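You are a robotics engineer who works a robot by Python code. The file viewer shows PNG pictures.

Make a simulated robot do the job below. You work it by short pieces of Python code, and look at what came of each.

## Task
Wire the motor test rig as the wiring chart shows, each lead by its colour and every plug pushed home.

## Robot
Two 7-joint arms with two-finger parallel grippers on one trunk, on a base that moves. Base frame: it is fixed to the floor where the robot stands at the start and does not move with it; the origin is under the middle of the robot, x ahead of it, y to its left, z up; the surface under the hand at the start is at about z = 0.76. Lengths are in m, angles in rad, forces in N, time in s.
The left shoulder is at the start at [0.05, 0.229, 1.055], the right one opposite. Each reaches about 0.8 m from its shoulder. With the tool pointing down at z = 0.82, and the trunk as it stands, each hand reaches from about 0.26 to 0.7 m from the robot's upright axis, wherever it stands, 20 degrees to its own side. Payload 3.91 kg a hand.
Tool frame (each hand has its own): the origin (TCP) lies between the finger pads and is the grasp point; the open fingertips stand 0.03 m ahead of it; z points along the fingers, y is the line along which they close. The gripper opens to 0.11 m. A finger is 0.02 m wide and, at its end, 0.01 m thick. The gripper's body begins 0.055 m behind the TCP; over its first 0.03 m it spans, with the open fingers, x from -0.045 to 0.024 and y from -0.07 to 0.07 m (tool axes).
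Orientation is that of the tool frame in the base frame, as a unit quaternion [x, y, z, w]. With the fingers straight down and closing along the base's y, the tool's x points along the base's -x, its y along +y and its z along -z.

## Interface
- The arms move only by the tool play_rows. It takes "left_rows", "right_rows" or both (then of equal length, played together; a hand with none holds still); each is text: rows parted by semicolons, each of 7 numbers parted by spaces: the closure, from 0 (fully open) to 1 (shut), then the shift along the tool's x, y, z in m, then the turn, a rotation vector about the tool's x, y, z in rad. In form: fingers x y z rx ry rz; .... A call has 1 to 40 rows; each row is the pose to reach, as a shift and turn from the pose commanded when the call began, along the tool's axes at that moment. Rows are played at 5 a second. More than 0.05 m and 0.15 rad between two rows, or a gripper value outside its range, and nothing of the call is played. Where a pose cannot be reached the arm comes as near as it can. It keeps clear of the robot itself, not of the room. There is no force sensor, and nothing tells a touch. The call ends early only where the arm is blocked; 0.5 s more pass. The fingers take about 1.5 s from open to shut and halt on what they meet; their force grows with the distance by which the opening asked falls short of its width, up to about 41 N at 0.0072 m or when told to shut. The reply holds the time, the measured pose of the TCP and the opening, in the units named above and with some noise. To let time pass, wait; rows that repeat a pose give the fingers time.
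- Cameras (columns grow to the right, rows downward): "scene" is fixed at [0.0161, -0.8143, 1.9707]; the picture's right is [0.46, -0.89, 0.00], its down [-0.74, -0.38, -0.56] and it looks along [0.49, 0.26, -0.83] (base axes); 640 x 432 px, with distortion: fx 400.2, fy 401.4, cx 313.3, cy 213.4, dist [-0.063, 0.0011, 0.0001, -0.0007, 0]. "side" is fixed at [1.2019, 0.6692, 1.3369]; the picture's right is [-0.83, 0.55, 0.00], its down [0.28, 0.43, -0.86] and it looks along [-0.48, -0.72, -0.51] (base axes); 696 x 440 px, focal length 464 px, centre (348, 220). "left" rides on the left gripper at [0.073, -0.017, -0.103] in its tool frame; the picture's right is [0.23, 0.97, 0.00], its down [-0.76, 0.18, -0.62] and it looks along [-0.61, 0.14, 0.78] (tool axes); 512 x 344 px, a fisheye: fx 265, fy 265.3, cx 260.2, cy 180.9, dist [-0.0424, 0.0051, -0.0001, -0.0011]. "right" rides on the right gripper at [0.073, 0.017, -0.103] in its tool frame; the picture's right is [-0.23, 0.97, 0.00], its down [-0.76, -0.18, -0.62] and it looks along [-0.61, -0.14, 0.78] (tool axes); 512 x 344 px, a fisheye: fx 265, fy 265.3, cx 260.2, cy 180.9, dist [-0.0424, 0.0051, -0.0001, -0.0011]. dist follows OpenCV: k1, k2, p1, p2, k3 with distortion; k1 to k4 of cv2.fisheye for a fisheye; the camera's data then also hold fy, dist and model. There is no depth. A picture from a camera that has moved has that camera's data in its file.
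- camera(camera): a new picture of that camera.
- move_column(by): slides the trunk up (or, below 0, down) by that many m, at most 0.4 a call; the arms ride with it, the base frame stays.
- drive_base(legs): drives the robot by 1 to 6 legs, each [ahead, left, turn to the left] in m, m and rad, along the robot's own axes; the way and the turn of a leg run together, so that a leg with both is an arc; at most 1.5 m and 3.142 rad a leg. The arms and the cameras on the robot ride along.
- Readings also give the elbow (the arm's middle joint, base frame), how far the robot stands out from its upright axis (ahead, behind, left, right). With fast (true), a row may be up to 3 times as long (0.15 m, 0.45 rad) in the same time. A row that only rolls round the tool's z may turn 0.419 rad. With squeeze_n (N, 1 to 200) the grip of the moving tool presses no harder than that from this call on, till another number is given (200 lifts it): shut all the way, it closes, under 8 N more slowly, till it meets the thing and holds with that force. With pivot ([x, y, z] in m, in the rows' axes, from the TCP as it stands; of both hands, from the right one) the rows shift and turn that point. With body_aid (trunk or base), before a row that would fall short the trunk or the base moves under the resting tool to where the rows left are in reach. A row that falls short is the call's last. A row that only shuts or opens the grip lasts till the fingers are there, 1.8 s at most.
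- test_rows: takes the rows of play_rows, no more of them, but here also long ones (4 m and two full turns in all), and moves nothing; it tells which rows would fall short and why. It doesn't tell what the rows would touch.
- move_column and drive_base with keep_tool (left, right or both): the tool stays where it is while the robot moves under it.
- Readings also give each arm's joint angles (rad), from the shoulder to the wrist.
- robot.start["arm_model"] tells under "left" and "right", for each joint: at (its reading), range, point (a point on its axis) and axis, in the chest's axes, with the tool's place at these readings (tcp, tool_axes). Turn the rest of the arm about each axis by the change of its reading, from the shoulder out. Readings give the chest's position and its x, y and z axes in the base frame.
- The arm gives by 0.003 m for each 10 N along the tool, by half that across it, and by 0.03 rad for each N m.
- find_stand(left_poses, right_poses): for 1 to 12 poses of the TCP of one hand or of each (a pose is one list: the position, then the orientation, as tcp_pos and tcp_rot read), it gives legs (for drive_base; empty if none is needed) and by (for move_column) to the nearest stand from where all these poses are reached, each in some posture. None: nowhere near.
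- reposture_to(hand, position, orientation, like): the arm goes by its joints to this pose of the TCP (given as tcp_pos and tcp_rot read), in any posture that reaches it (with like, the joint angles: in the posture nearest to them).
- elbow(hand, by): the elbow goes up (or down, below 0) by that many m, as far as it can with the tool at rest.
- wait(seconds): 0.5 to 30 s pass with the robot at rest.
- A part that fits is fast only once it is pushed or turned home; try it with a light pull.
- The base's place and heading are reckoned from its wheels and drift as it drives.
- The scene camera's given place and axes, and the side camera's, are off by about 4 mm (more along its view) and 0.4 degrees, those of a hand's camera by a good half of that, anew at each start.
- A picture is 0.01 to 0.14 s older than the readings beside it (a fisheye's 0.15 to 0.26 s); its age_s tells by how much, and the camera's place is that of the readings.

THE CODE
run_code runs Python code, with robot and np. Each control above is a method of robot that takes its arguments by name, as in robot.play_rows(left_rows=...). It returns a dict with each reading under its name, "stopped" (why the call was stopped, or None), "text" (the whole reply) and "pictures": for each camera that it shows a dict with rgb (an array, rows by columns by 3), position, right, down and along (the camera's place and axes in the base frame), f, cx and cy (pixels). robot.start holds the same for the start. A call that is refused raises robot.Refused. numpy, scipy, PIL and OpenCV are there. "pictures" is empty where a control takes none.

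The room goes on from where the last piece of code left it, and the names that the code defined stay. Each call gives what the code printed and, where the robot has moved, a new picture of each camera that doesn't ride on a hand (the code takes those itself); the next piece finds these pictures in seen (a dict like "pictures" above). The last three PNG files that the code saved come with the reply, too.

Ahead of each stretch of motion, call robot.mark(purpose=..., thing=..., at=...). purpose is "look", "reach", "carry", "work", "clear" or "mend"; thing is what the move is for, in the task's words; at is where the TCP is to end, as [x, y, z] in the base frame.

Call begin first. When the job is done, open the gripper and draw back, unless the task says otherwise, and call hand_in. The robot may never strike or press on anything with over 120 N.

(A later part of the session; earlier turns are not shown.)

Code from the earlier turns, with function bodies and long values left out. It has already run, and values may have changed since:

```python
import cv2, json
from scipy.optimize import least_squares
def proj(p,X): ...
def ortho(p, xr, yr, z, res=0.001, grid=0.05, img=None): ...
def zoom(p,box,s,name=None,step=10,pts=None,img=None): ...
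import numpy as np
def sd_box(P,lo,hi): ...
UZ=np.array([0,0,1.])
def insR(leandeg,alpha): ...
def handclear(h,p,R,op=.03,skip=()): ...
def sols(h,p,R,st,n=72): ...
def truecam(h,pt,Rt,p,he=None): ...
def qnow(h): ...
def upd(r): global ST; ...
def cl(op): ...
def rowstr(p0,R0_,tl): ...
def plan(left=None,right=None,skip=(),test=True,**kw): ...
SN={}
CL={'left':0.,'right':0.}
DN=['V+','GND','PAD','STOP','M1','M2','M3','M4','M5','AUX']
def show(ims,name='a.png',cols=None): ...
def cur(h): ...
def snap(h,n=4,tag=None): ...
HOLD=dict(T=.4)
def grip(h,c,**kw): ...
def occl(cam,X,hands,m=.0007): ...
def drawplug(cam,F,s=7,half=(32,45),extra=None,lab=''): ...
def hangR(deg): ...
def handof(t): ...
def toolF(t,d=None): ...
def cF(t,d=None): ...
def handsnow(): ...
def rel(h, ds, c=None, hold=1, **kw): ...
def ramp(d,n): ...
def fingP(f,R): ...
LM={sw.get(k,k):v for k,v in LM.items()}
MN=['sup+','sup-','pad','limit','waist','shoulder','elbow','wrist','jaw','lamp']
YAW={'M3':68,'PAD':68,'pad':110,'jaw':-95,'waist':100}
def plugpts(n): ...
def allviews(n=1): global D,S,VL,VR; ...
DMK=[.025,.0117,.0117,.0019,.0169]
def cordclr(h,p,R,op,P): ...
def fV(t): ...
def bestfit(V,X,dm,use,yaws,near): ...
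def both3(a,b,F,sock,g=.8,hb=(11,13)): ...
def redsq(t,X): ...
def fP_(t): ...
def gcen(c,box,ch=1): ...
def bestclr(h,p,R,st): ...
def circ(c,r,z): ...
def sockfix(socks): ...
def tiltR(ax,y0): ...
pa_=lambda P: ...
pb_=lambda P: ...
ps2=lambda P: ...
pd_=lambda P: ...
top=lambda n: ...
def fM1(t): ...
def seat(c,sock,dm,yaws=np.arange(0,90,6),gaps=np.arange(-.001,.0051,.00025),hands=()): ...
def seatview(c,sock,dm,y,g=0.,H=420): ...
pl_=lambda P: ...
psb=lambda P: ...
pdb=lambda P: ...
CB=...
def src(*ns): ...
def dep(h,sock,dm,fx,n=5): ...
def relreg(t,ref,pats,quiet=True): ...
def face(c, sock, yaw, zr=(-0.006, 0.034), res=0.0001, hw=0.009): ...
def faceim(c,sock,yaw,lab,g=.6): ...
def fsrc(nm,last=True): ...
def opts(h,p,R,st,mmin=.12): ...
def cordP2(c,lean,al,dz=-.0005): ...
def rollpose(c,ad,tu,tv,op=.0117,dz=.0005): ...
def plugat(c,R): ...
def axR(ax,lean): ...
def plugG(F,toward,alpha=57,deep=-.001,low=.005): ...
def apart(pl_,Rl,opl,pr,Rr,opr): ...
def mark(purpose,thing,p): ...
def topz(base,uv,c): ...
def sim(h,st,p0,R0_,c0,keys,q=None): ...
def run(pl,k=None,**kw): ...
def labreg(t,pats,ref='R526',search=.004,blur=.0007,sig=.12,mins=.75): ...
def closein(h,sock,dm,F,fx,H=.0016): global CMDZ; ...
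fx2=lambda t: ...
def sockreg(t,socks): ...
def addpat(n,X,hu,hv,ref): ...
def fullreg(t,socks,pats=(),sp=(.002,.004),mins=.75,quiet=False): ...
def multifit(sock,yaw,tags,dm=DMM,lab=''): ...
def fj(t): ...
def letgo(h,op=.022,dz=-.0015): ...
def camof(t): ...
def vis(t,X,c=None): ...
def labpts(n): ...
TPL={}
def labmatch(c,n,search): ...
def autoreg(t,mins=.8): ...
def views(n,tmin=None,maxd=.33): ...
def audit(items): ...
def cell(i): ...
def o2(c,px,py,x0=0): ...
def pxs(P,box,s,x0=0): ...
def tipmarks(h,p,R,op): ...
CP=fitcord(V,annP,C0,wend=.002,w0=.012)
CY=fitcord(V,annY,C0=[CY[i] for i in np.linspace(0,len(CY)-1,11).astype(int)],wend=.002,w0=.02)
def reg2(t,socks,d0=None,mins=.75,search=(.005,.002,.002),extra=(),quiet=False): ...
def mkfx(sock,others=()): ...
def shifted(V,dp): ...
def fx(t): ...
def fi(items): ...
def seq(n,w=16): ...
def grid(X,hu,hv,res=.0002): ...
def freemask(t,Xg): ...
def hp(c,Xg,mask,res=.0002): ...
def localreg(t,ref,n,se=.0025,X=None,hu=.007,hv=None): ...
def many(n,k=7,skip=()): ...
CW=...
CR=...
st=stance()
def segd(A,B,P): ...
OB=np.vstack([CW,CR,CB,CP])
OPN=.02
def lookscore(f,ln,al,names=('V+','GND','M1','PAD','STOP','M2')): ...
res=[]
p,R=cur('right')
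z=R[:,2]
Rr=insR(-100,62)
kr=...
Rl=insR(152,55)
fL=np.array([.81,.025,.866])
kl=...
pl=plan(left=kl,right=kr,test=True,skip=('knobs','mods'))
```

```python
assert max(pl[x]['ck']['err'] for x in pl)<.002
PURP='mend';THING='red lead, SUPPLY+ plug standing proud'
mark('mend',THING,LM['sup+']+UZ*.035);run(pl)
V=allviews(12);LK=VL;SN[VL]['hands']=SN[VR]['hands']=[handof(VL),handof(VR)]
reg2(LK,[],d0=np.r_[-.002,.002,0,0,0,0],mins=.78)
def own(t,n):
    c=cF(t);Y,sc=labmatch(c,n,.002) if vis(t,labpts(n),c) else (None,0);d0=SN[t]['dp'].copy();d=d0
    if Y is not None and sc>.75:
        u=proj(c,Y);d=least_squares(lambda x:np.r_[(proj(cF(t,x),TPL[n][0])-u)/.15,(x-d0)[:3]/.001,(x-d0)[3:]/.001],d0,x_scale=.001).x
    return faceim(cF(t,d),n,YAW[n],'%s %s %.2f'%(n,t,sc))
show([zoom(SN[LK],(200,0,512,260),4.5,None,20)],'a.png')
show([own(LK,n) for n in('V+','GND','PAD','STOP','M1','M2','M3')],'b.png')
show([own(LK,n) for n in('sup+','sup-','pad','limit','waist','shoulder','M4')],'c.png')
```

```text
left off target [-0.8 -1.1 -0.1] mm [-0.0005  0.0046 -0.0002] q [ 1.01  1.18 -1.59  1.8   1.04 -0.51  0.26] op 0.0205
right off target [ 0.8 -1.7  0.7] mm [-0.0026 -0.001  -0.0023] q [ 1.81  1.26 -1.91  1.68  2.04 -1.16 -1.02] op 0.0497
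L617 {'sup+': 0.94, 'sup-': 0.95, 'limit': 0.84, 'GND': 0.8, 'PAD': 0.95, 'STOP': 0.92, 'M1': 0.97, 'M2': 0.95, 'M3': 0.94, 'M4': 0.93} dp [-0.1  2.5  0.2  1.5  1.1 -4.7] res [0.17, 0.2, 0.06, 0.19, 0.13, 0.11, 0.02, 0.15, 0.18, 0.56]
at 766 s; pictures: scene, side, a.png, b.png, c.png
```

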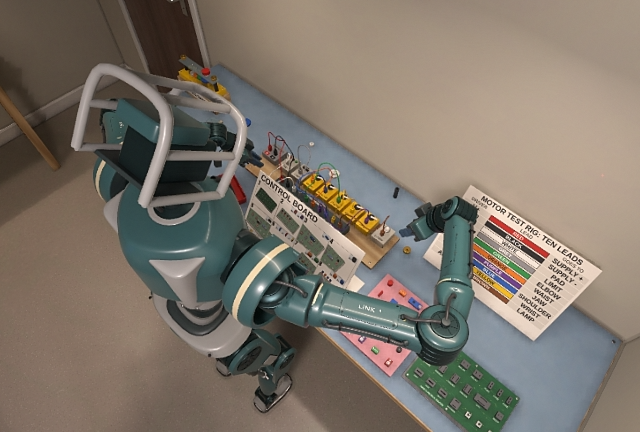

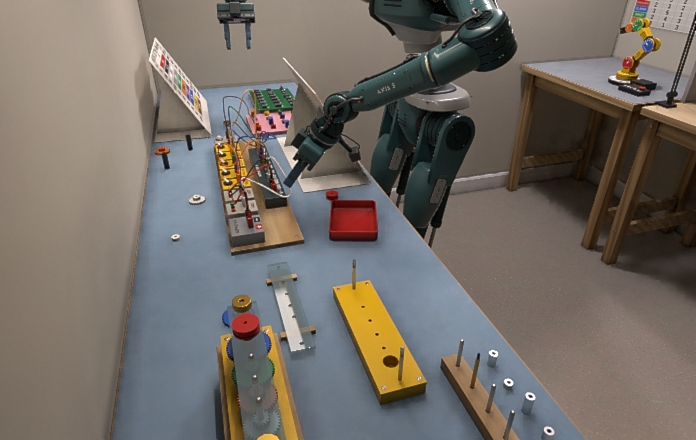

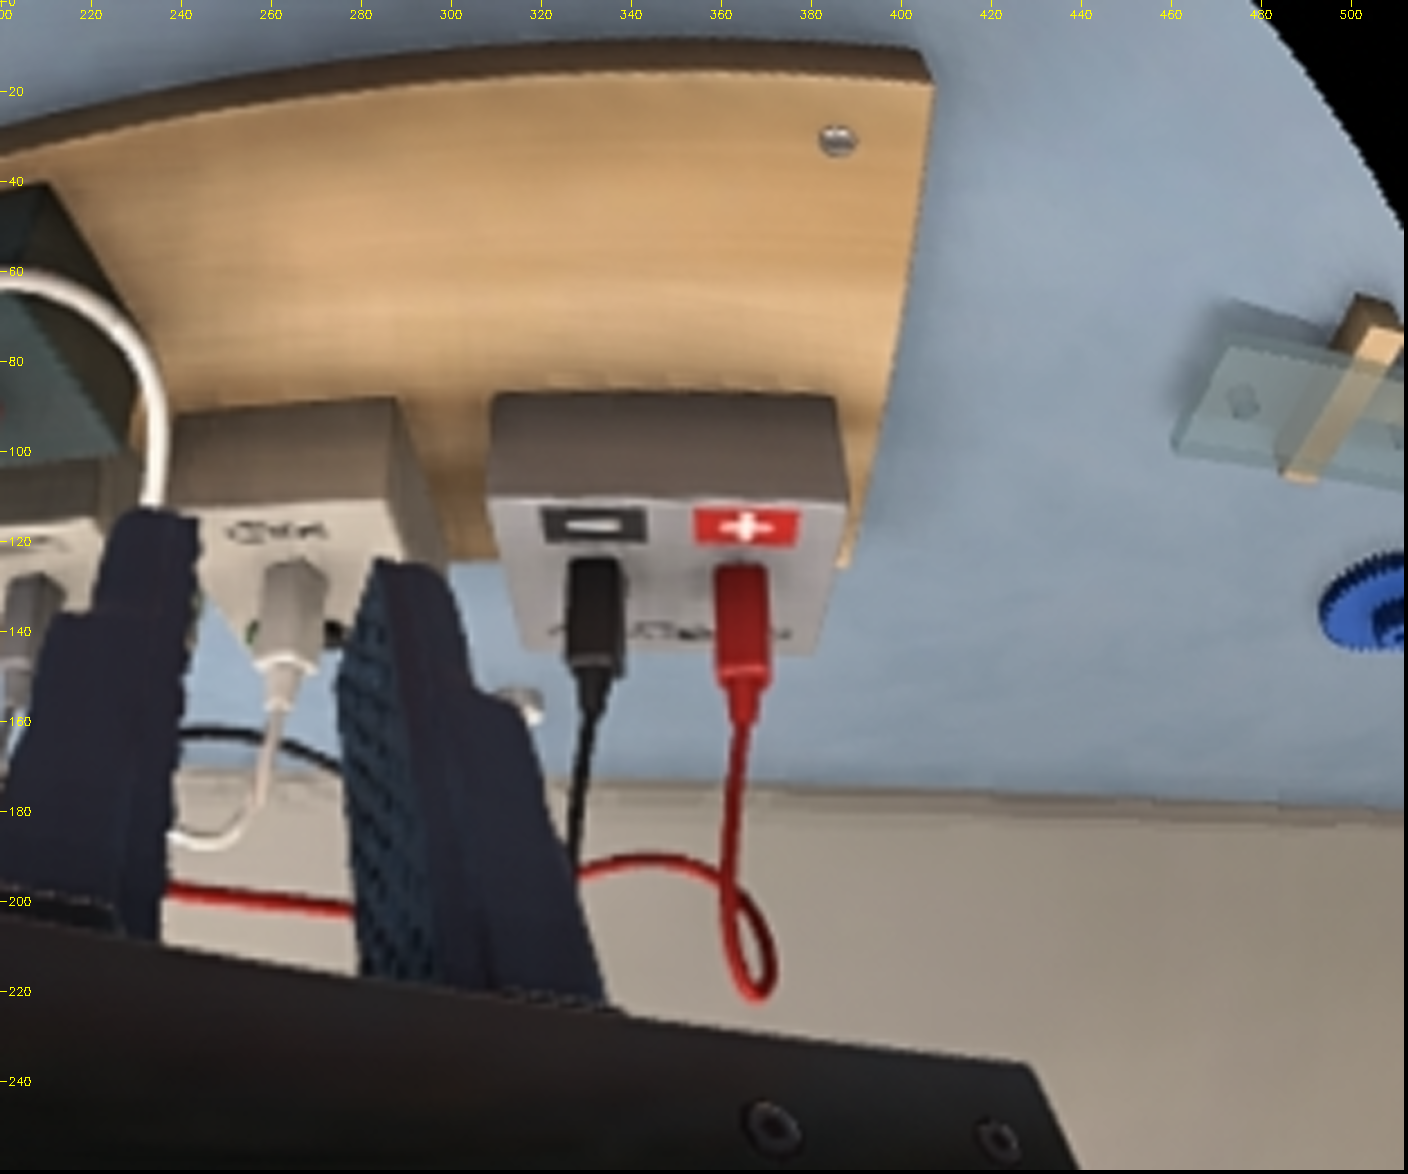

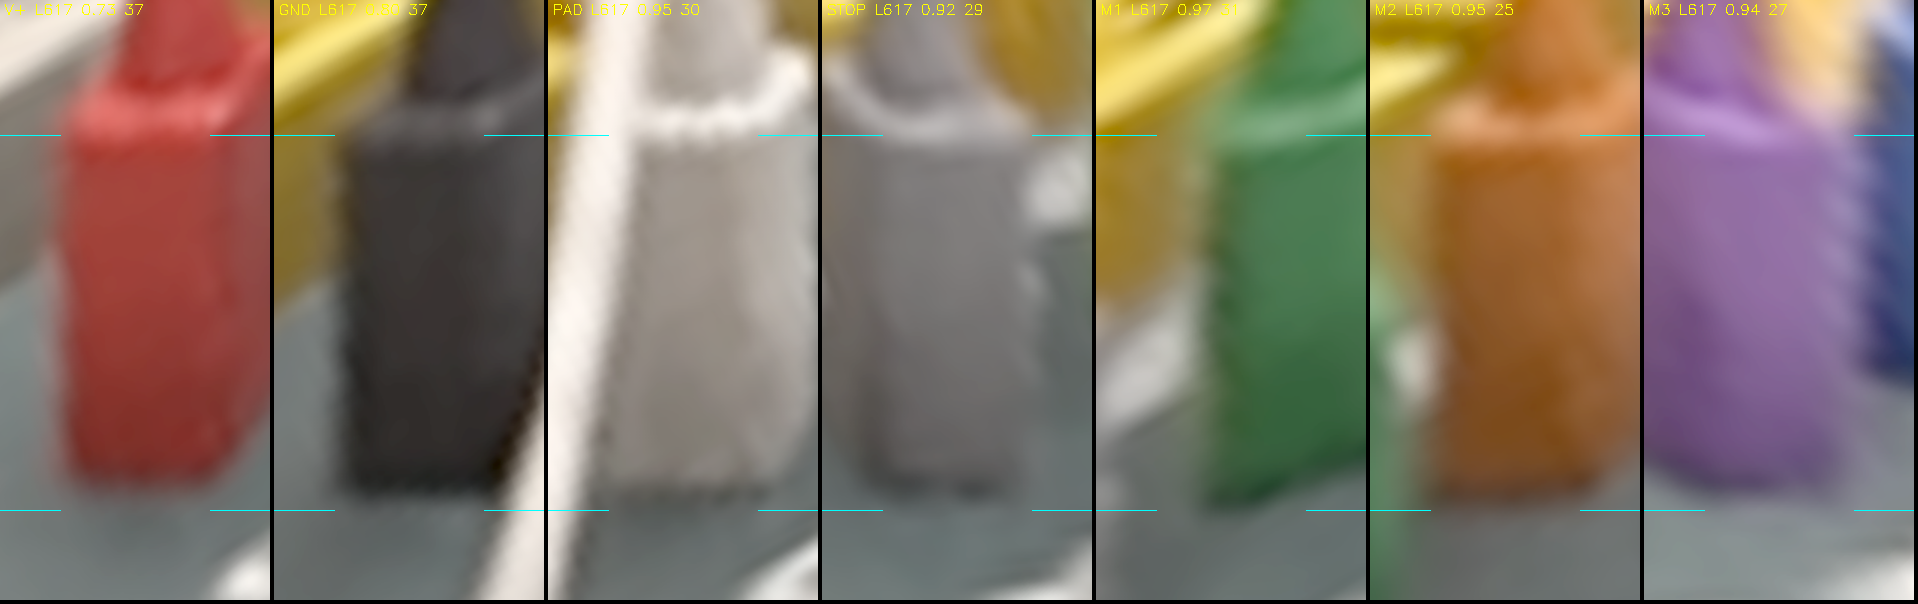

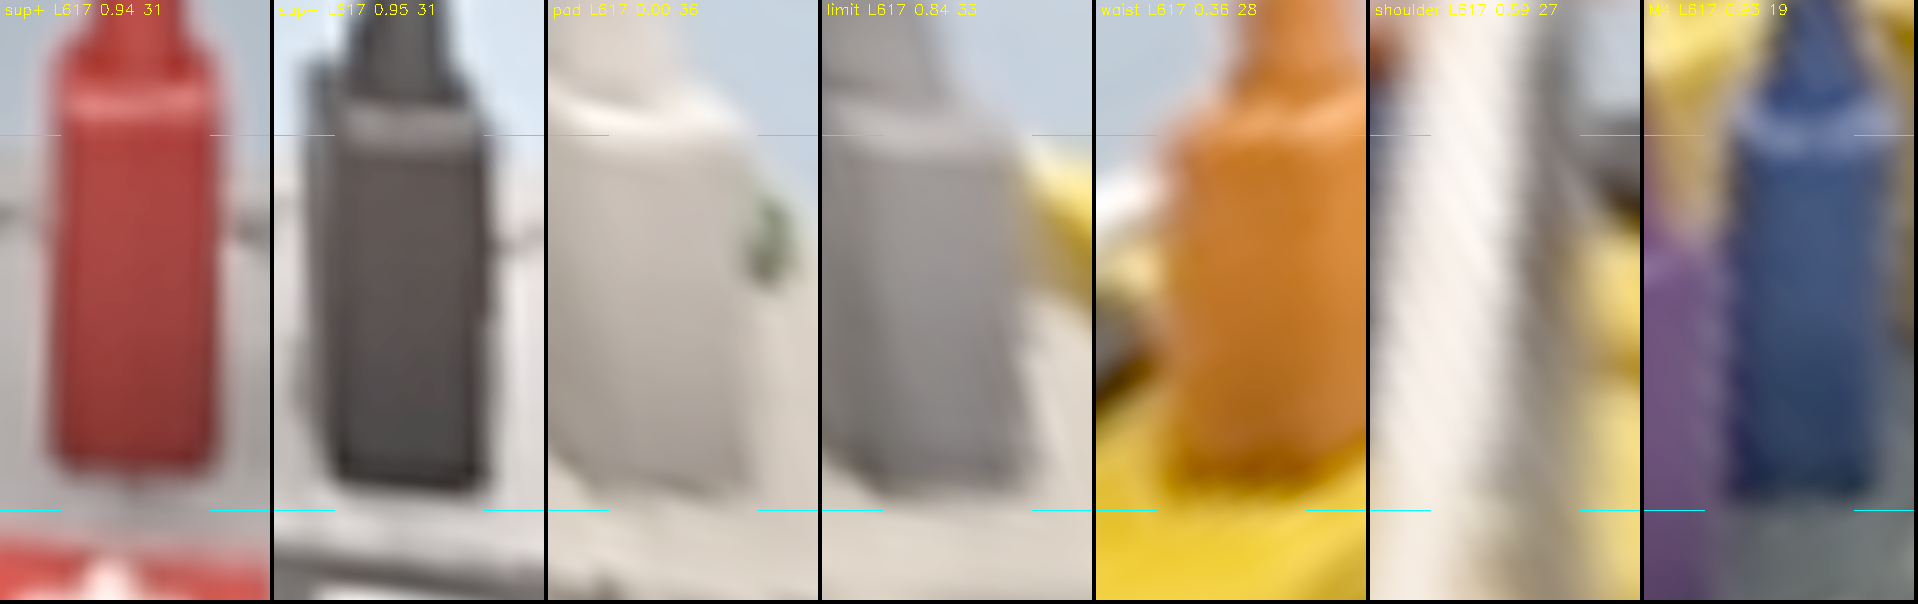

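```python
def profile(c,n,yaw,zr=(-.004,.030)):
    im,zs_,el=face(c,n,yaw,zr=zr);W=im.shape[1];P=im[:,W//2-25:W//2+25].astype(float).mean(1);return zs_,P,el
def edges(c,n,yaw):
    zs_,P,el=profile(c,n,yaw);P=np.stack([cv2.GaussianBlur(P[:,k:k+1],(0,0),3)[:,0] for k in range(3)],1);L=P@[.3,.59,.11];g=np.linalg.norm(np.gradient(P,axis=0),axis=1);gl=np.abs(np.gradient(L))
    m=(zs_>-.002)&(zs_<.0045);cen=lambda w:(zs_[m]*np.clip(w[m]-.6*w[m].max(),0,None)).sum()/np.clip(w[m]-.6*w[m].max(),0,None).sum()
    m2=(zs_>.0225)&(zs_<.029);w=np.clip(L[m2]-(L[m2].max()-.35*np.ptp(L[m2])),0,None);top=(zs_[m2]*w).sum()/w.sum()
    return 'el %.0f bottom %.2f (lum %.2f) top highlight %.2f'%(el,cen(g)*1e3,cen(gl)*1e3,top*1e3)
c=cF(LK)
for n,yw in(('V+',112),('V+',105),('GND',98),('STOP',59),('M2',-90),('M3',68),('sup+',98),('sup-',100),('limit',98)): print(n,edges(c,n,yw))
for n,t in(('V+','L478'),('sup-','L453'),('sup+','L488'),('lamp','RLAMP'),('AUX','RAUX'),('V+','L486')): print(n,t,edges(cF(t),n,YAW[n]))
show([zoom(SN[LK],(60,40,240,170),6,None,20,[proj(c,LM[n]) for n in DN]),ortho(c,(.80,.87),(-.14,-.03),.8023,.00015,.01)],'a.png')
```

```text
V+ el 37 bottom 1.41 (lum 1.27) top highlight 26.40
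V+ el 39 bottom 1.39 (lum 1.26) top highlight 26.42
GND el 37 bottom 0.82 (lum 0.82) top highlight 26.80
STOP el 29 bottom 0.42 (lum 0.42) top highlight 25.69
M2 el 25 bottom 0.12 (lum 0.05) top highlight 25.72
M3 el 27 bottom 0.58 (lum 0.59) top highlight 26.97
sup+ el 31 bottom 1.88 (lum 1.86) top highlight 26.96
sup- el 31 bottom 0.99 (lum 0.99) top highlight 25.67
limit el 33 bottom 0.81 (lum 0.81) top highlight 26.64
V+ L478 el 34 bottom 1.71 (lum 1.26) top highlight 25.97
sup- L453 el 38 bottom 1.19 (lum 1.19) top highlight 26.61
sup+ L488 el 35 bottom 1.40 (lum 1.39) top highlight 26.40
lamp RLAMP el 29 bottom 0.85 (lum 0.85) top highlight 25.61
AUX RAUX el 33 bottom 1.09 (lum 1.12) top highlight 25.88
V+ L486 el 23 bottom 0.27 (lum 0.22) top highlight 25.11
at 766 s; pictures: a.png
```

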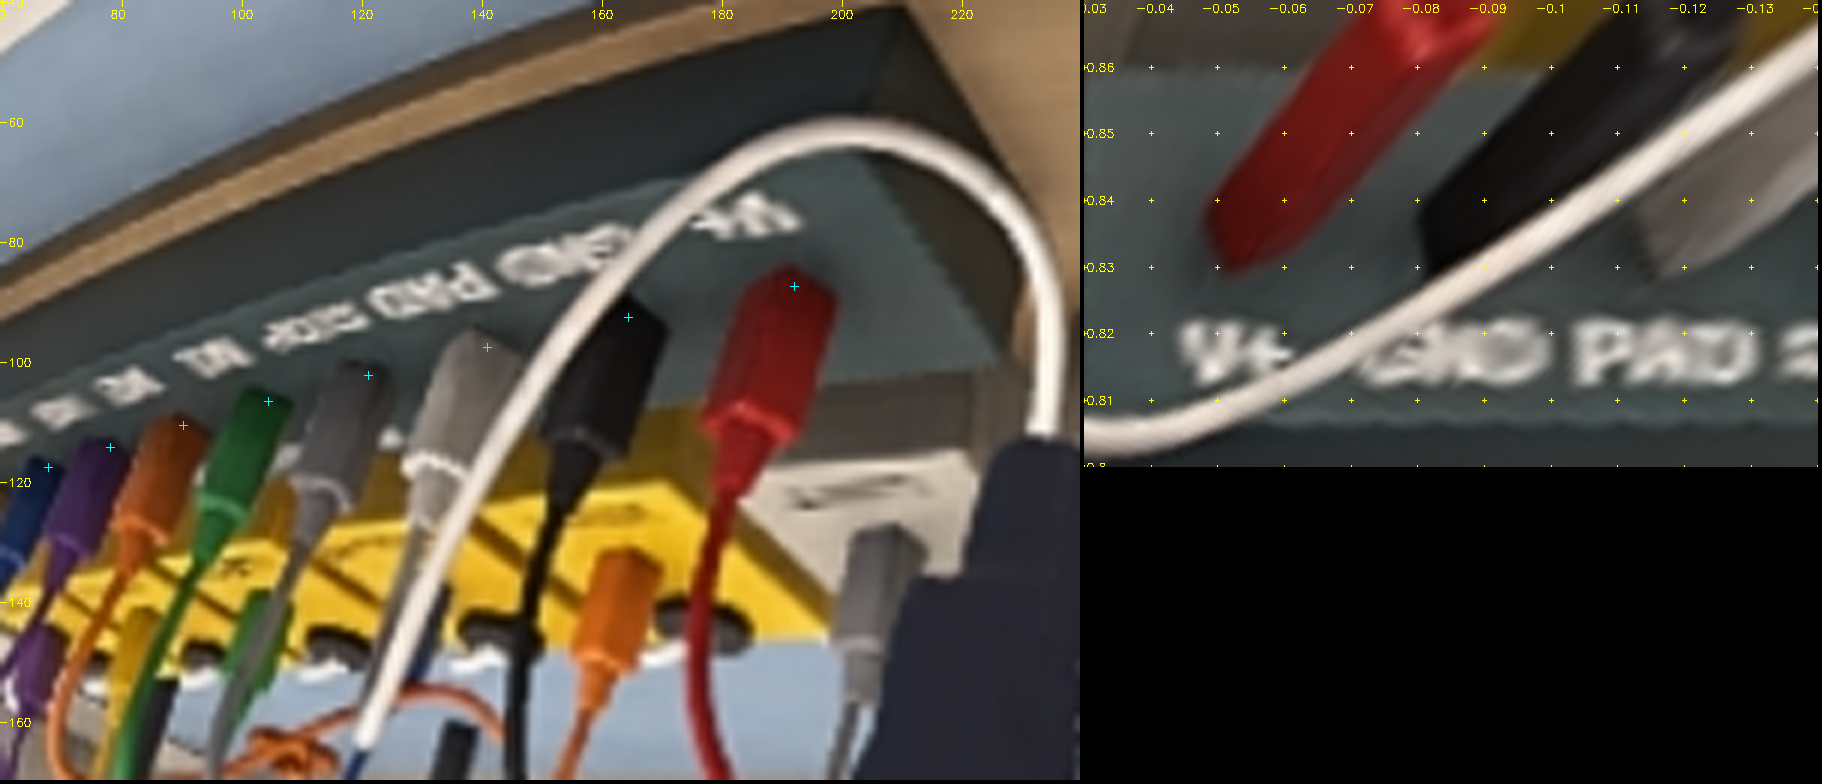

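```python
dpL=SN[LK]['dp'][:3].copy();Rg=insR(188,57);cS=LM['sup+']+UZ*.0140;pg=cS-Rg@np.array([-.0005,0,.0265])
Qp=(plugpts('sup-')-pg)@Rg;Qp[:,1]=np.abs(Qp[:,1]);op=.019
print('to sup-',np.minimum(sd_box(Qp,[-.01,op/2,-.055],[.01,op/2+.0105,.03]),sd_box(Qp,[-.01,op/2,-.055],[.01,op/2+.016,.008])).min(),'lowest corner',(pg+Rg@[.01,0,.03])[2]-.8022)
pre=pg-dpL-Rg[:,2]*.03
kl=[dict(p=pre-Rg[:,2]*.03+[-.02,-.012,-.002],R=insR(180,57),v=.09,w=.5),dict(p=pre,R=Rg,v=.06,c=cl(.019)),HOLD]
pl=plan(left=kl,test=True,skip=('mods',));assert pl['left']['ck']['err']<.002
print([round(float(cordclr('left',p_,R_,.02,np.vstack([CW,CR[20:]]))),3) for p_,R_,c_ in pl['left']['tl']])
run(pl)
t=snap('left',6,'LS1');SN['LS1']['hands']=handsnow();reg2('LS1',[],d0=SN[LK]['dp'],mins=.78)
p,R=toolF('LS1');print('plug centre in tool',(R.T@(cS-p)).round(4),edges(cF('LS1'),'sup+',98),'| sup-',edges(cF('LS1'),'sup-',100))
Fs=dict(c=cS,R=hangR(188),dm=np.array(DMK),ax=-UZ)
show([drawplug(cF('LS1'),Fs,7,(50,42)),faceim(cF('LS1'),'sup+',98,'sup+'),faceim(cF('LS1'),'sup-',100,'sup-')],'a.png')
```

```text
to sup- 0.002804192045226583 lowest corner 0.005325906514232925
left rows 14 err 0.0001 arm 0.130 sign row 5 hand 0.065 knobs row 11 margin 0.71 j4 qend [ 0.95  0.93 -1.44  1.46  0.74 -0.75  0.93]
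arms apart 0.497 row 11; tips 0.633..0.703 end 0.703
test: every row is in reach
[0.054, 0.052, 0.05, 0.052, 0.055, 0.047, 0.04, 0.036, 0.032, 0.027, 0.025, 0.025, 0.025, 0.025]
left off target [0.3 0.6 1.1] mm [-0.0021  0.0031  0.0016] q [ 0.96  0.93 -1.44  1.46  0.74 -0.75  0.93] op 0.0193
LS1 {'sup+': 0.87, 'sup-': 0.96, 'pad': 0.95} dp [-0.4  1.3 -0.9  2.7  0.  -1.1] res [0.24, 0.12, 0.07]
plug centre in tool [-0.0007  0.0005  0.0565] el 37 bottom 2.10 (lum 2.07) top highlight 27.26 | sup- el 38 bottom 1.05 (lum 1.05) top highlight 25.95
at 769 s; pictures: scene, side, a.png
```

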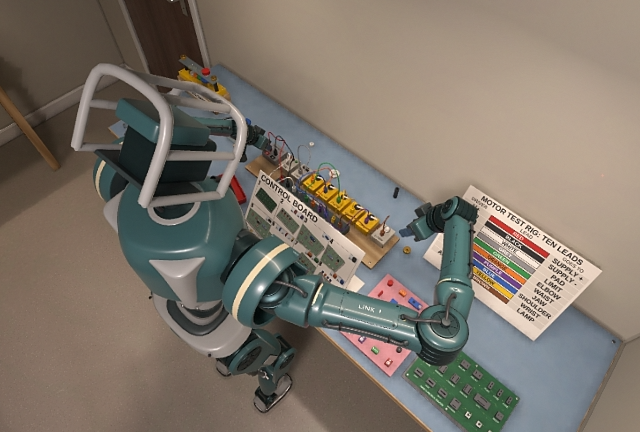

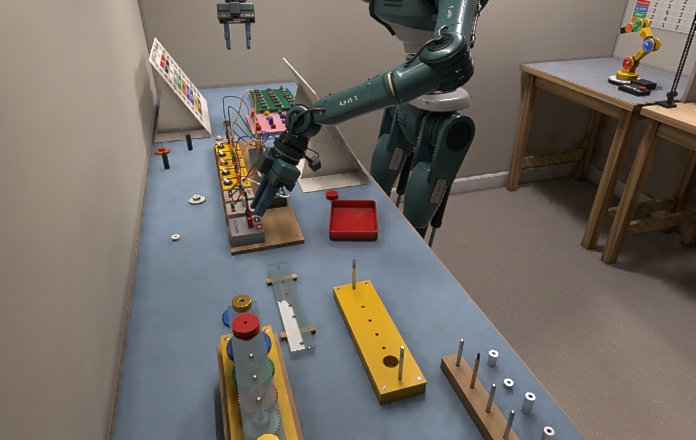

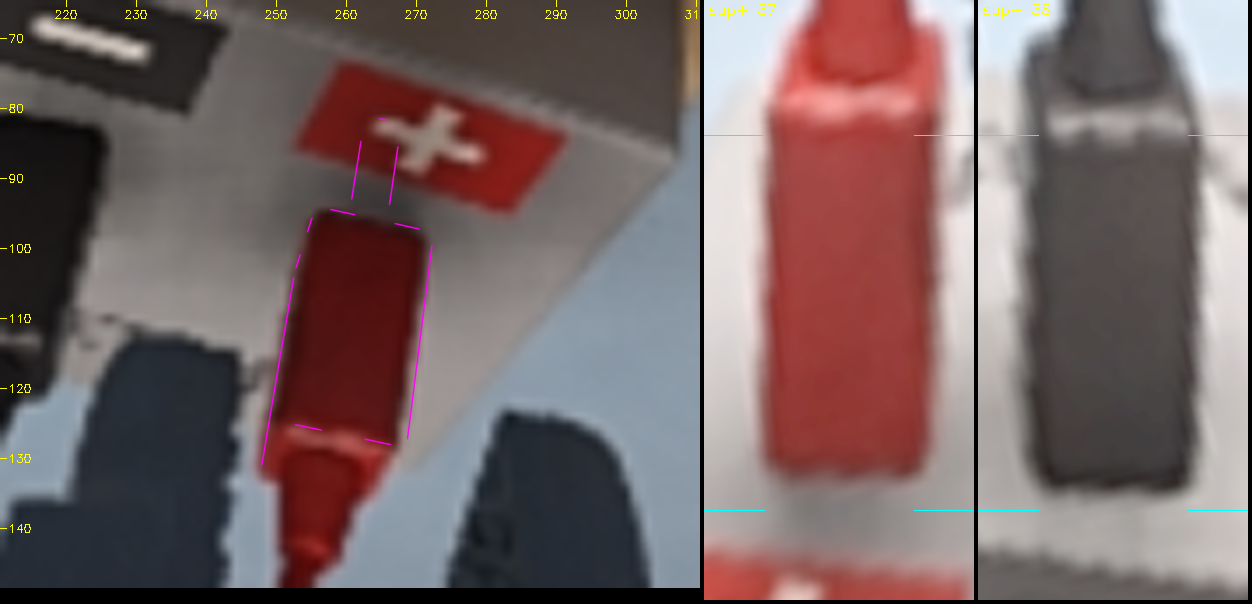

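```python
p,R=toolF('LS1');d=cS-(p+R@np.array([-.0005,0,.0265]));mark('mend',THING,cur('left')[0]+d)
rel('left',ramp(d,5),hold=1)
r=grip('left',1.0)
def lookS(tag):
    snap('left',6,tag);SN[tag]['hands']=handsnow();sc=localreg(tag,'LS1','sup+',hu=.0085,hv=.013);print(tag,sc,edges(cF(tag),'sup+',98),'| sup-',edges(cF(tag),'sup-',100));return faceim(cF(tag),'sup+',98,tag)
ims=[lookS('LS2')]
assert .0095<r['left_opening']<.0125
rel('left',ramp([0,0,-.0115],4),hold=2)
ims.append(lookS('LS3'));show(ims+[faceim(cF('LS3'),'sup-',100,'sup-'),zoom(SN['LS3'],(170,50,350,220),3.5,None,20)],'a.png')
```

```text
left moved [ 16.    2.7 -25.9] asked [ 16.2   2.8 -25.1] op 0.0193 t 770.1
left opening 0.0106 t 771.4
LS2 (0.96, 1.0) el 33 bottom 2.15 (lum 2.15) top highlight 27.11 | sup- el 34 bottom 0.83 (lum 0.83) top highlight 25.56
left moved [-0.6 -1.1 -1. ] asked [  0.    0.  -11.5] op 0.0106 t 772.7
LS3 (0.96, 1.0) el 32 bottom 0.99 (lum 1.01) top highlight 25.71 | sup- el 33 bottom 0.84 (lum 0.84) top highlight 25.53
at 773 s; pictures: scene, side, a.png
```

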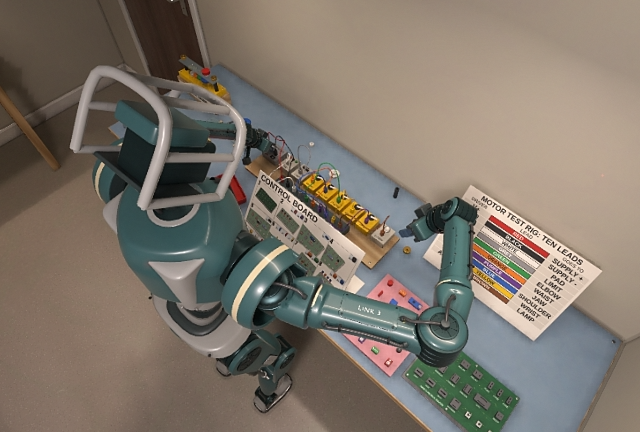

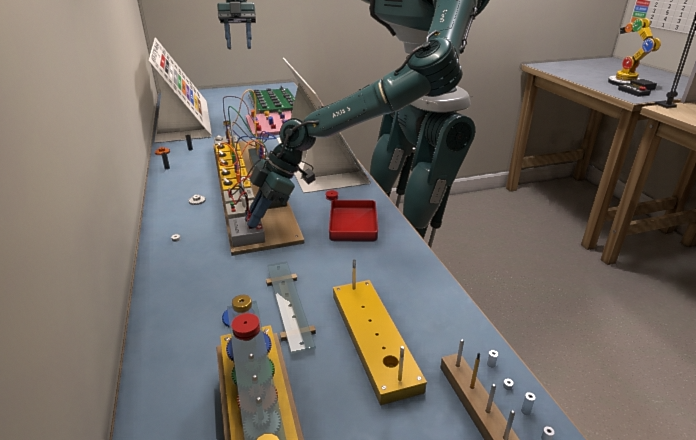

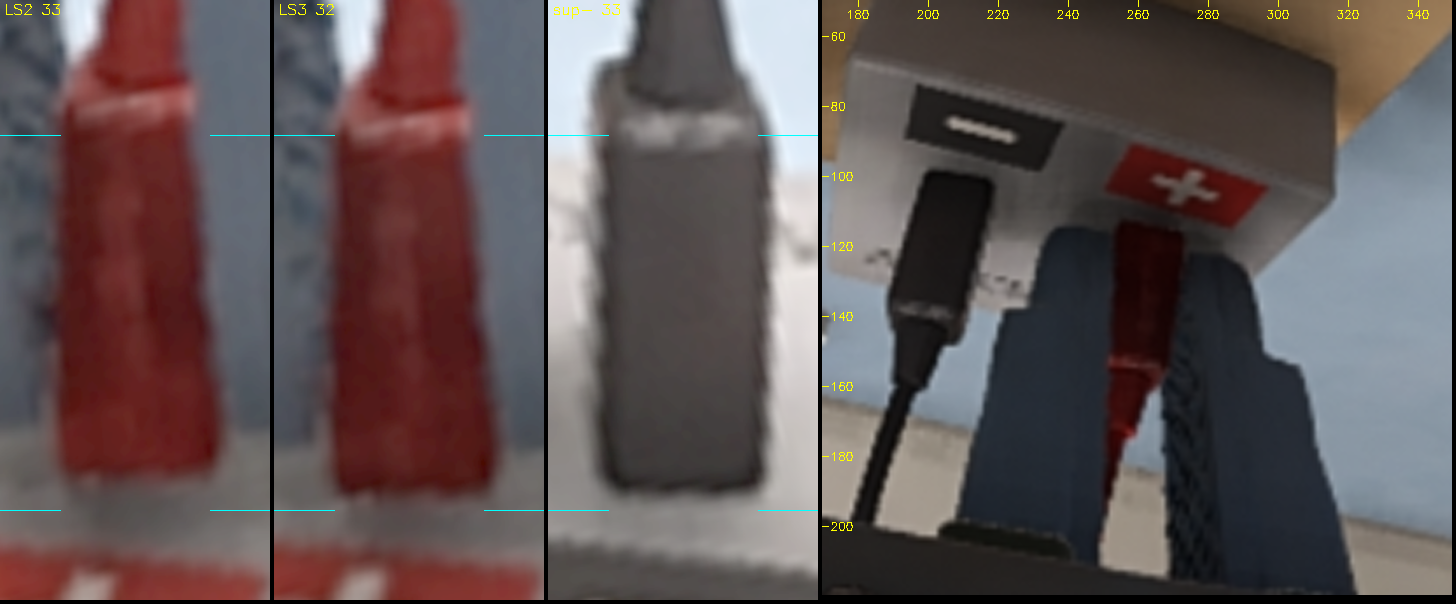

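```python
mark('work','red lead, SUPPLY+ plug, light pull',cur('left')[0])
rel('left',ramp([0,0,.0118],4),hold=2)
ims=[lookS('LS4')]
PURP=None;p,R=cur('left');mark('clear','red lead, SUPPLY+ plug',p-R[:,2]*.12)
rows=[(p-UZ*.0022,R,1.0),(p-UZ*.0022,R,cl(.013))]+[(p-UZ*.0022,R,cl(.018))]*3
r=upd(robot.play_rows(left_rows=rowstr(p,R,rows)));CL['left']=cl(.018);print(r['left_opening'],r['stopped'])
ims.append(lookS('LS5'));show(ims+[faceim(cF('LS5'),'sup-',100,'sup-'),zoom(SN['LS5'],(170,50,350,220),3.5,None,20)],'a.png')
```

```text
left moved [0.4 0.1 0.1] asked [ 0.   0.  11.8] op 0.0106 t 774.0
LS4 (0.96, 1.0) el 33 bottom 1.09 (lum 1.11) top highlight 25.93 | sup- el 34 bottom 0.91 (lum 0.91) top highlight 25.65
0.0183 None
LS5 (0.97, 1.0) el 33 bottom 1.06 (lum 1.06) top highlight 25.92 | sup- el 34 bottom 0.97 (lum 0.97) top highlight 25.70
at 775 s; pictures: scene, side, a.png
```

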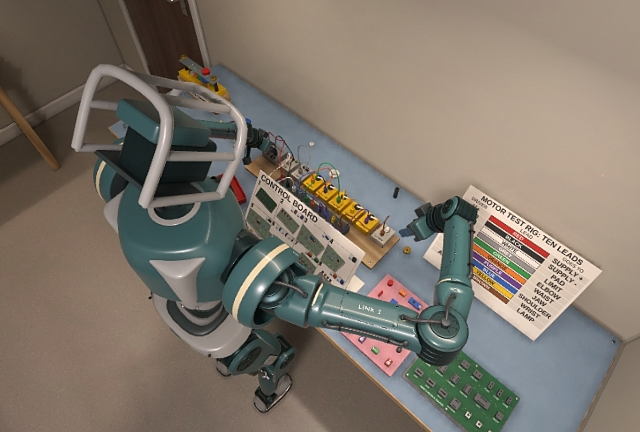

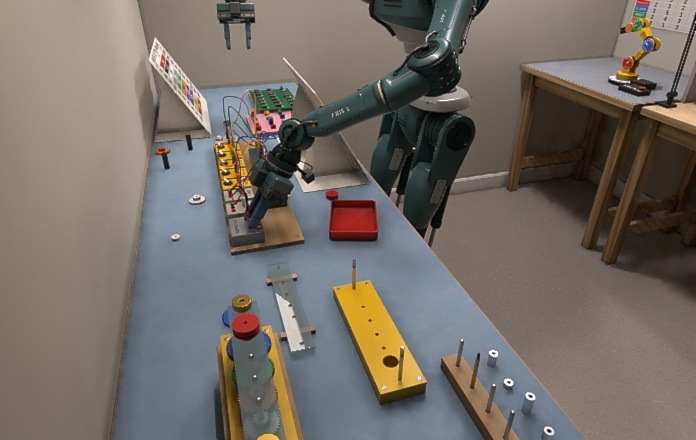

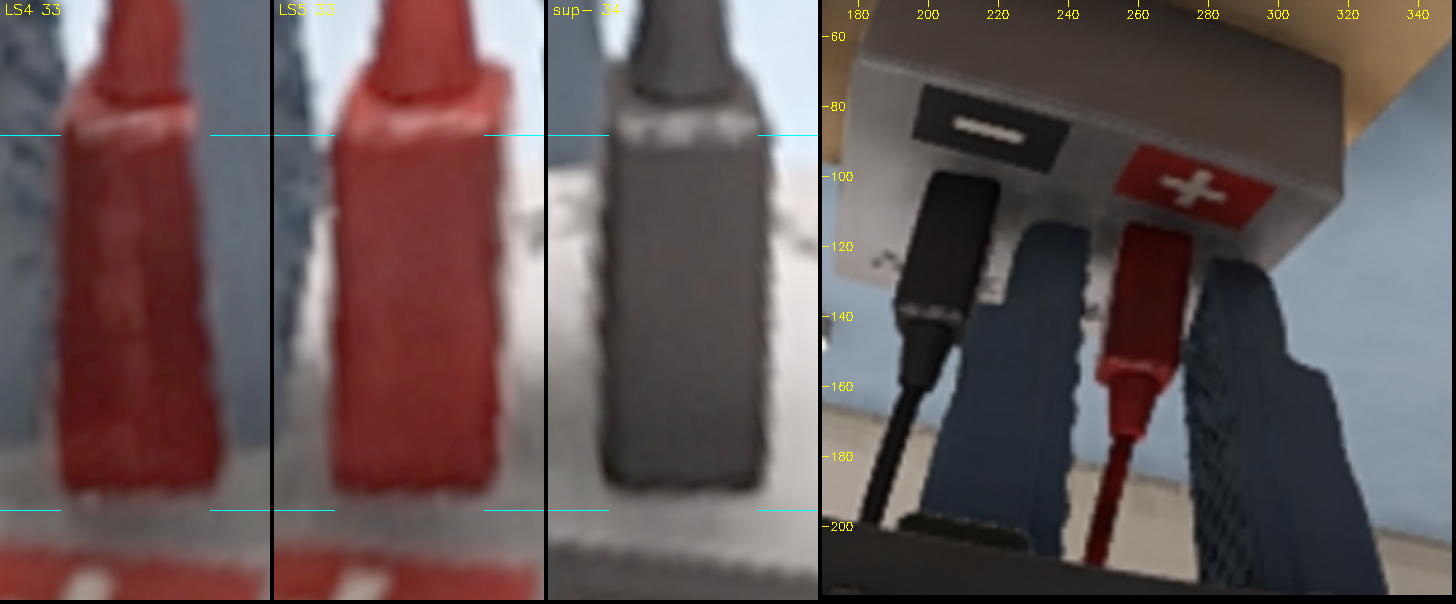

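```python
c=cF(LK)
for yw in(-102,-115,-125,-135,-147): print('M1',yw,edges(c,'M1',yw))
show([faceim(c,'M1',yw,'M1 %d'%yw) for yw in(-115,-125,-135,-147)]+[faceim(c,'M5',-82,'M5'),faceim(c,'M4',-68,'M4'),faceim(c,'M3',68,'M3')],'a.png')
ims=[]
for n,t in(('AUX','R612'),('AUX','R615'),('AUX','RLAMP'),('M5','R601'),('M5','R607'),('jaw','R611'),('wrist','R611')):
    keep=SN[t]['dp'].copy();reg2(t,[],d0=keep,mins=.8,search=(.002,.002),quiet=True);ims.append(own(t,n));SN[t]['dp']=keep
show(ims,'b.png')
for ln in(160,170,180):
    for f in([.845,.075,.885],[.835,.07,.90],[.83,.08,.92]):
        print(ln,f,lookscore(np.array(f),ln,57,('V+','GND','M1')))
```

```text
M1 -102 el 31 bottom -0.12 (lum -0.15) top highlight 25.94
M1 -115 el 29 bottom 0.25 (lum 0.20) top highlight 25.51
M1 -125 el 26 bottom 0.35 (lum 0.31) top highlight 25.47
M1 -135 el 25 bottom 0.40 (lum 0.36) top highlight 25.42
M1 -147 el 24 bottom 0.44 (lum 0.41) top highlight 25.39
160 [0.845, 0.075, 0.885] {'V+': 0.82, 'GND': 0.8, 'M1': 0.68}
160 [0.835, 0.07, 0.9] {'V+': 0.76, 'GND': 0.74, 'M1': 0.66}
160 [0.83, 0.08, 0.92] {'V+': 0.69, 'GND': 0.68, 'M1': 0.61}
170 [0.845, 0.075, 0.885] {'V+': 0.84, 'GND': 0.82, 'M1': 0}
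170 [0.835, 0.07, 0.9] {'V+': 0.77, 'GND': 0.76, 'M1': 0}
170 [0.83, 0.08, 0.92] {'V+': 0.69, 'GND': 0.69, 'M1': 0}
180 [0.845, 0.075, 0.885] {'V+': 0, 'GND': 0, 'M1': 0}
180 [0.835, 0.07, 0.9] {'V+': 0, 'GND': 0, 'M1': 0}
180 [0.83, 0.08, 0.92] {'V+': 0, 'GND': 0, 'M1': 0}
at 775 s; pictures: a.png, b.png
```

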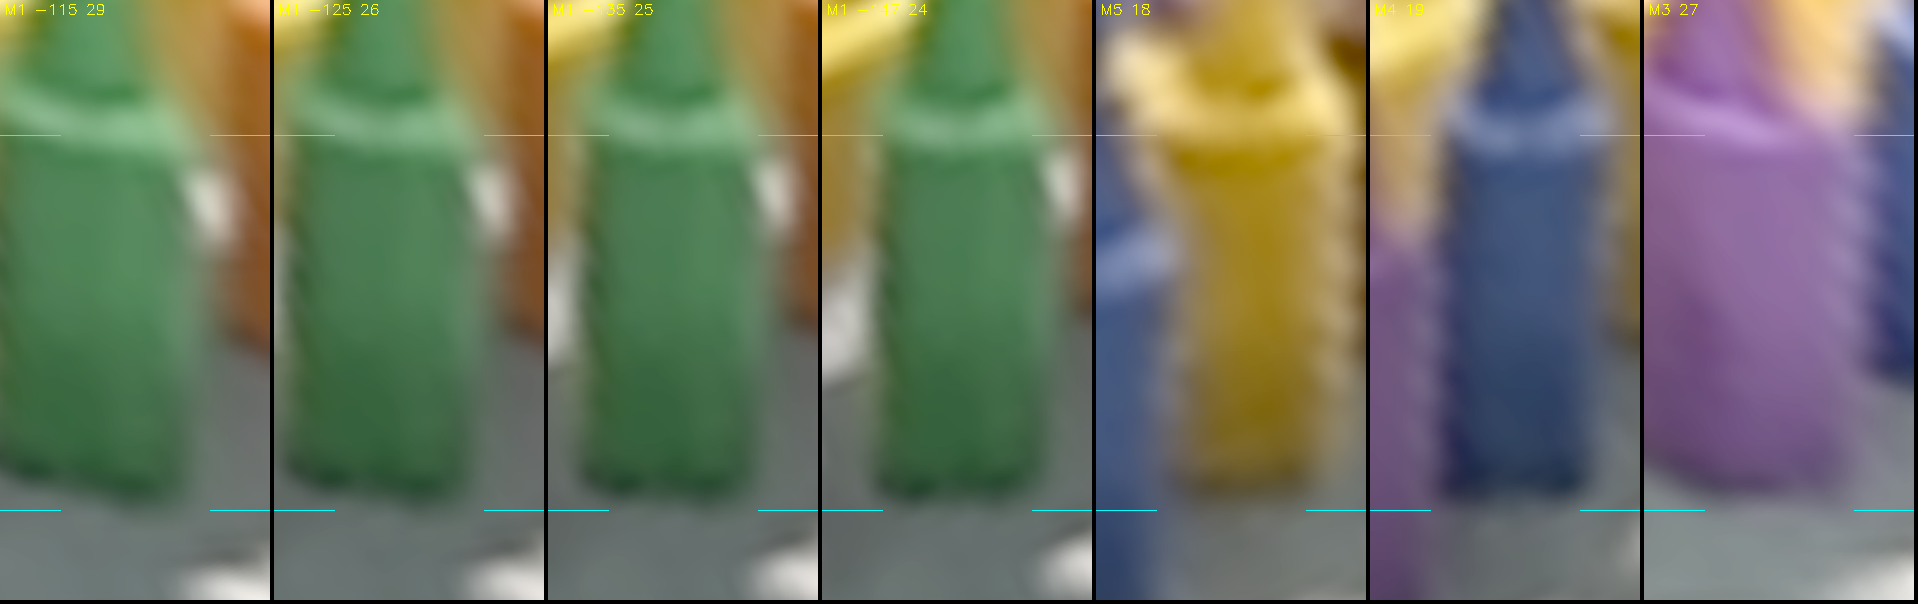

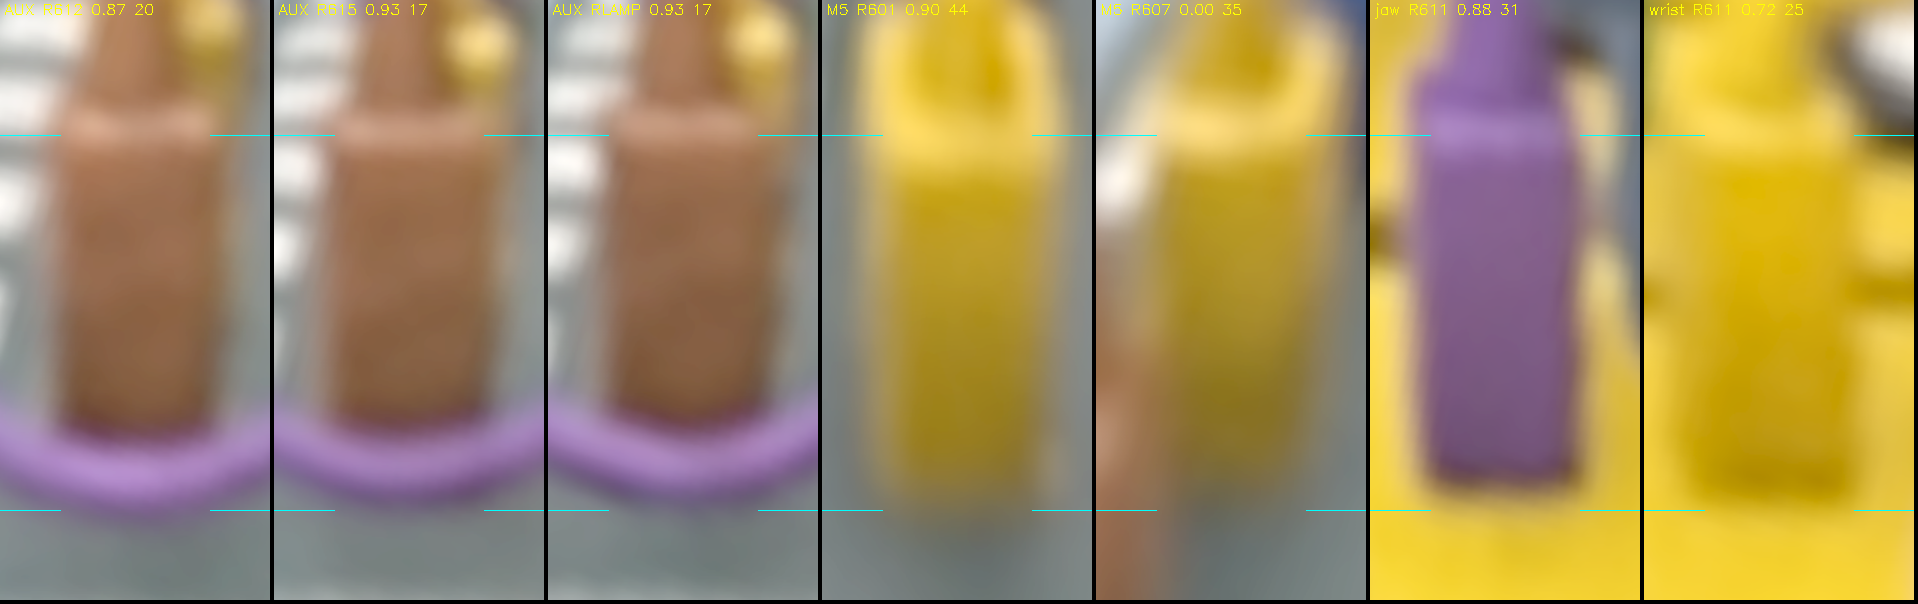

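```python
p,R=cur('left');z=R[:,2];Rx_=insR(166,57);fX=np.array([.84,.073,.888])
kl=[dict(p=p-z*.03+UZ*.002,v=.07),dict(p=p-z*.062+[-.006,-.003,0],v=.09,R=insR(182,57)),dict(p=fingP(fX,Rx_),R=Rx_,v=.08,w=.45,c=cl(.024)),HOLD]
pl=plan(left=kl,test=True,skip=('mods',));assert pl['left']['ck']['err']<.002
cc=[round(float(cordclr('left',p_,R_,.11*(1-c_),np.vstack([CW,CR[25:]]))),3) for p_,R_,c_ in pl['left']['tl']];print(cc);assert min(cc)>.008
mark('clear','red lead, SUPPLY+ plug',fingP(fX,Rx_));run(pl)
V=allviews(14);LX=VL;SN[VL]['hands']=SN[VR]['hands']=[handof(VL),handof(VR)]
reg2(LX,[],d0=SN[LK]['dp'],mins=.8);c=cF(LX)
for n in('V+','GND','PAD','STOP','sup+','sup-','pad','limit','waist'): print(n,edges(c,n,YAW[n]))
show([own(LX,n) for n in('V+','GND','PAD','STOP','sup+','sup-','pad')],'b.png');show([zoom(SN[LX],(0,0,400,240),4,None,20)],'a.png')
```

```text
left rows 13 err 0.0001 arm 0.137 sign row 4 hand 0.049 knobs row 0 margin 0.77 j4 qend [ 1.05  1.18 -1.53  1.74  1.02 -0.64  0.46]
arms apart 0.493 row 0; tips 0.671..0.712 end 0.671
test: every row is in reach
[0.019, 0.022, 0.029, 0.031, 0.034, 0.037, 0.044, 0.052, 0.057, 0.059, 0.059, 0.059, 0.059]
left off target [-0.1 -0.5 -2.8] mm [-0.0012 -0.0038 -0.0006] q [ 1.02  1.18 -1.5   1.74  1.02 -0.64  0.46] op 0.0241
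L618 {'sup+': 0.94, 'sup-': 0.96, 'pad': 0.86, 'limit': 0.91, 'V+': 0.9, 'PAD': 0.96, 'STOP': 0.96} dp [-1.1  2.4  1.8  4.3  0.1 -1.5] res [0.1, 0.1, 0.31, 0.06, 0.28, 0.15, 0.13]
V+ el 41 bottom 1.82 (lum 1.74) top highlight 26.90
GND el 40 bottom 1.03 (lum 1.03) top highlight 26.43
PAD el 34 bottom 0.36 (lum 0.44) top highlight 26.16
STOP el 34 bottom 1.16 (lum 1.16) top highlight 26.16
sup+ el 38 bottom 0.65 (lum 0.64) top highlight 25.84
sup- el 39 bottom 1.15 (lum 1.15) top highlight 26.30
pad el 44 bottom 0.96 (lum 0.96) top highlight 26.30
limit el 40 bottom 1.18 (lum 1.18) top highlight 26.21
waist el 31 bottom 0.44 (lum 0.44) top highlight 25.82
at 778 s; pictures: scene, side, b.png, a.png
```

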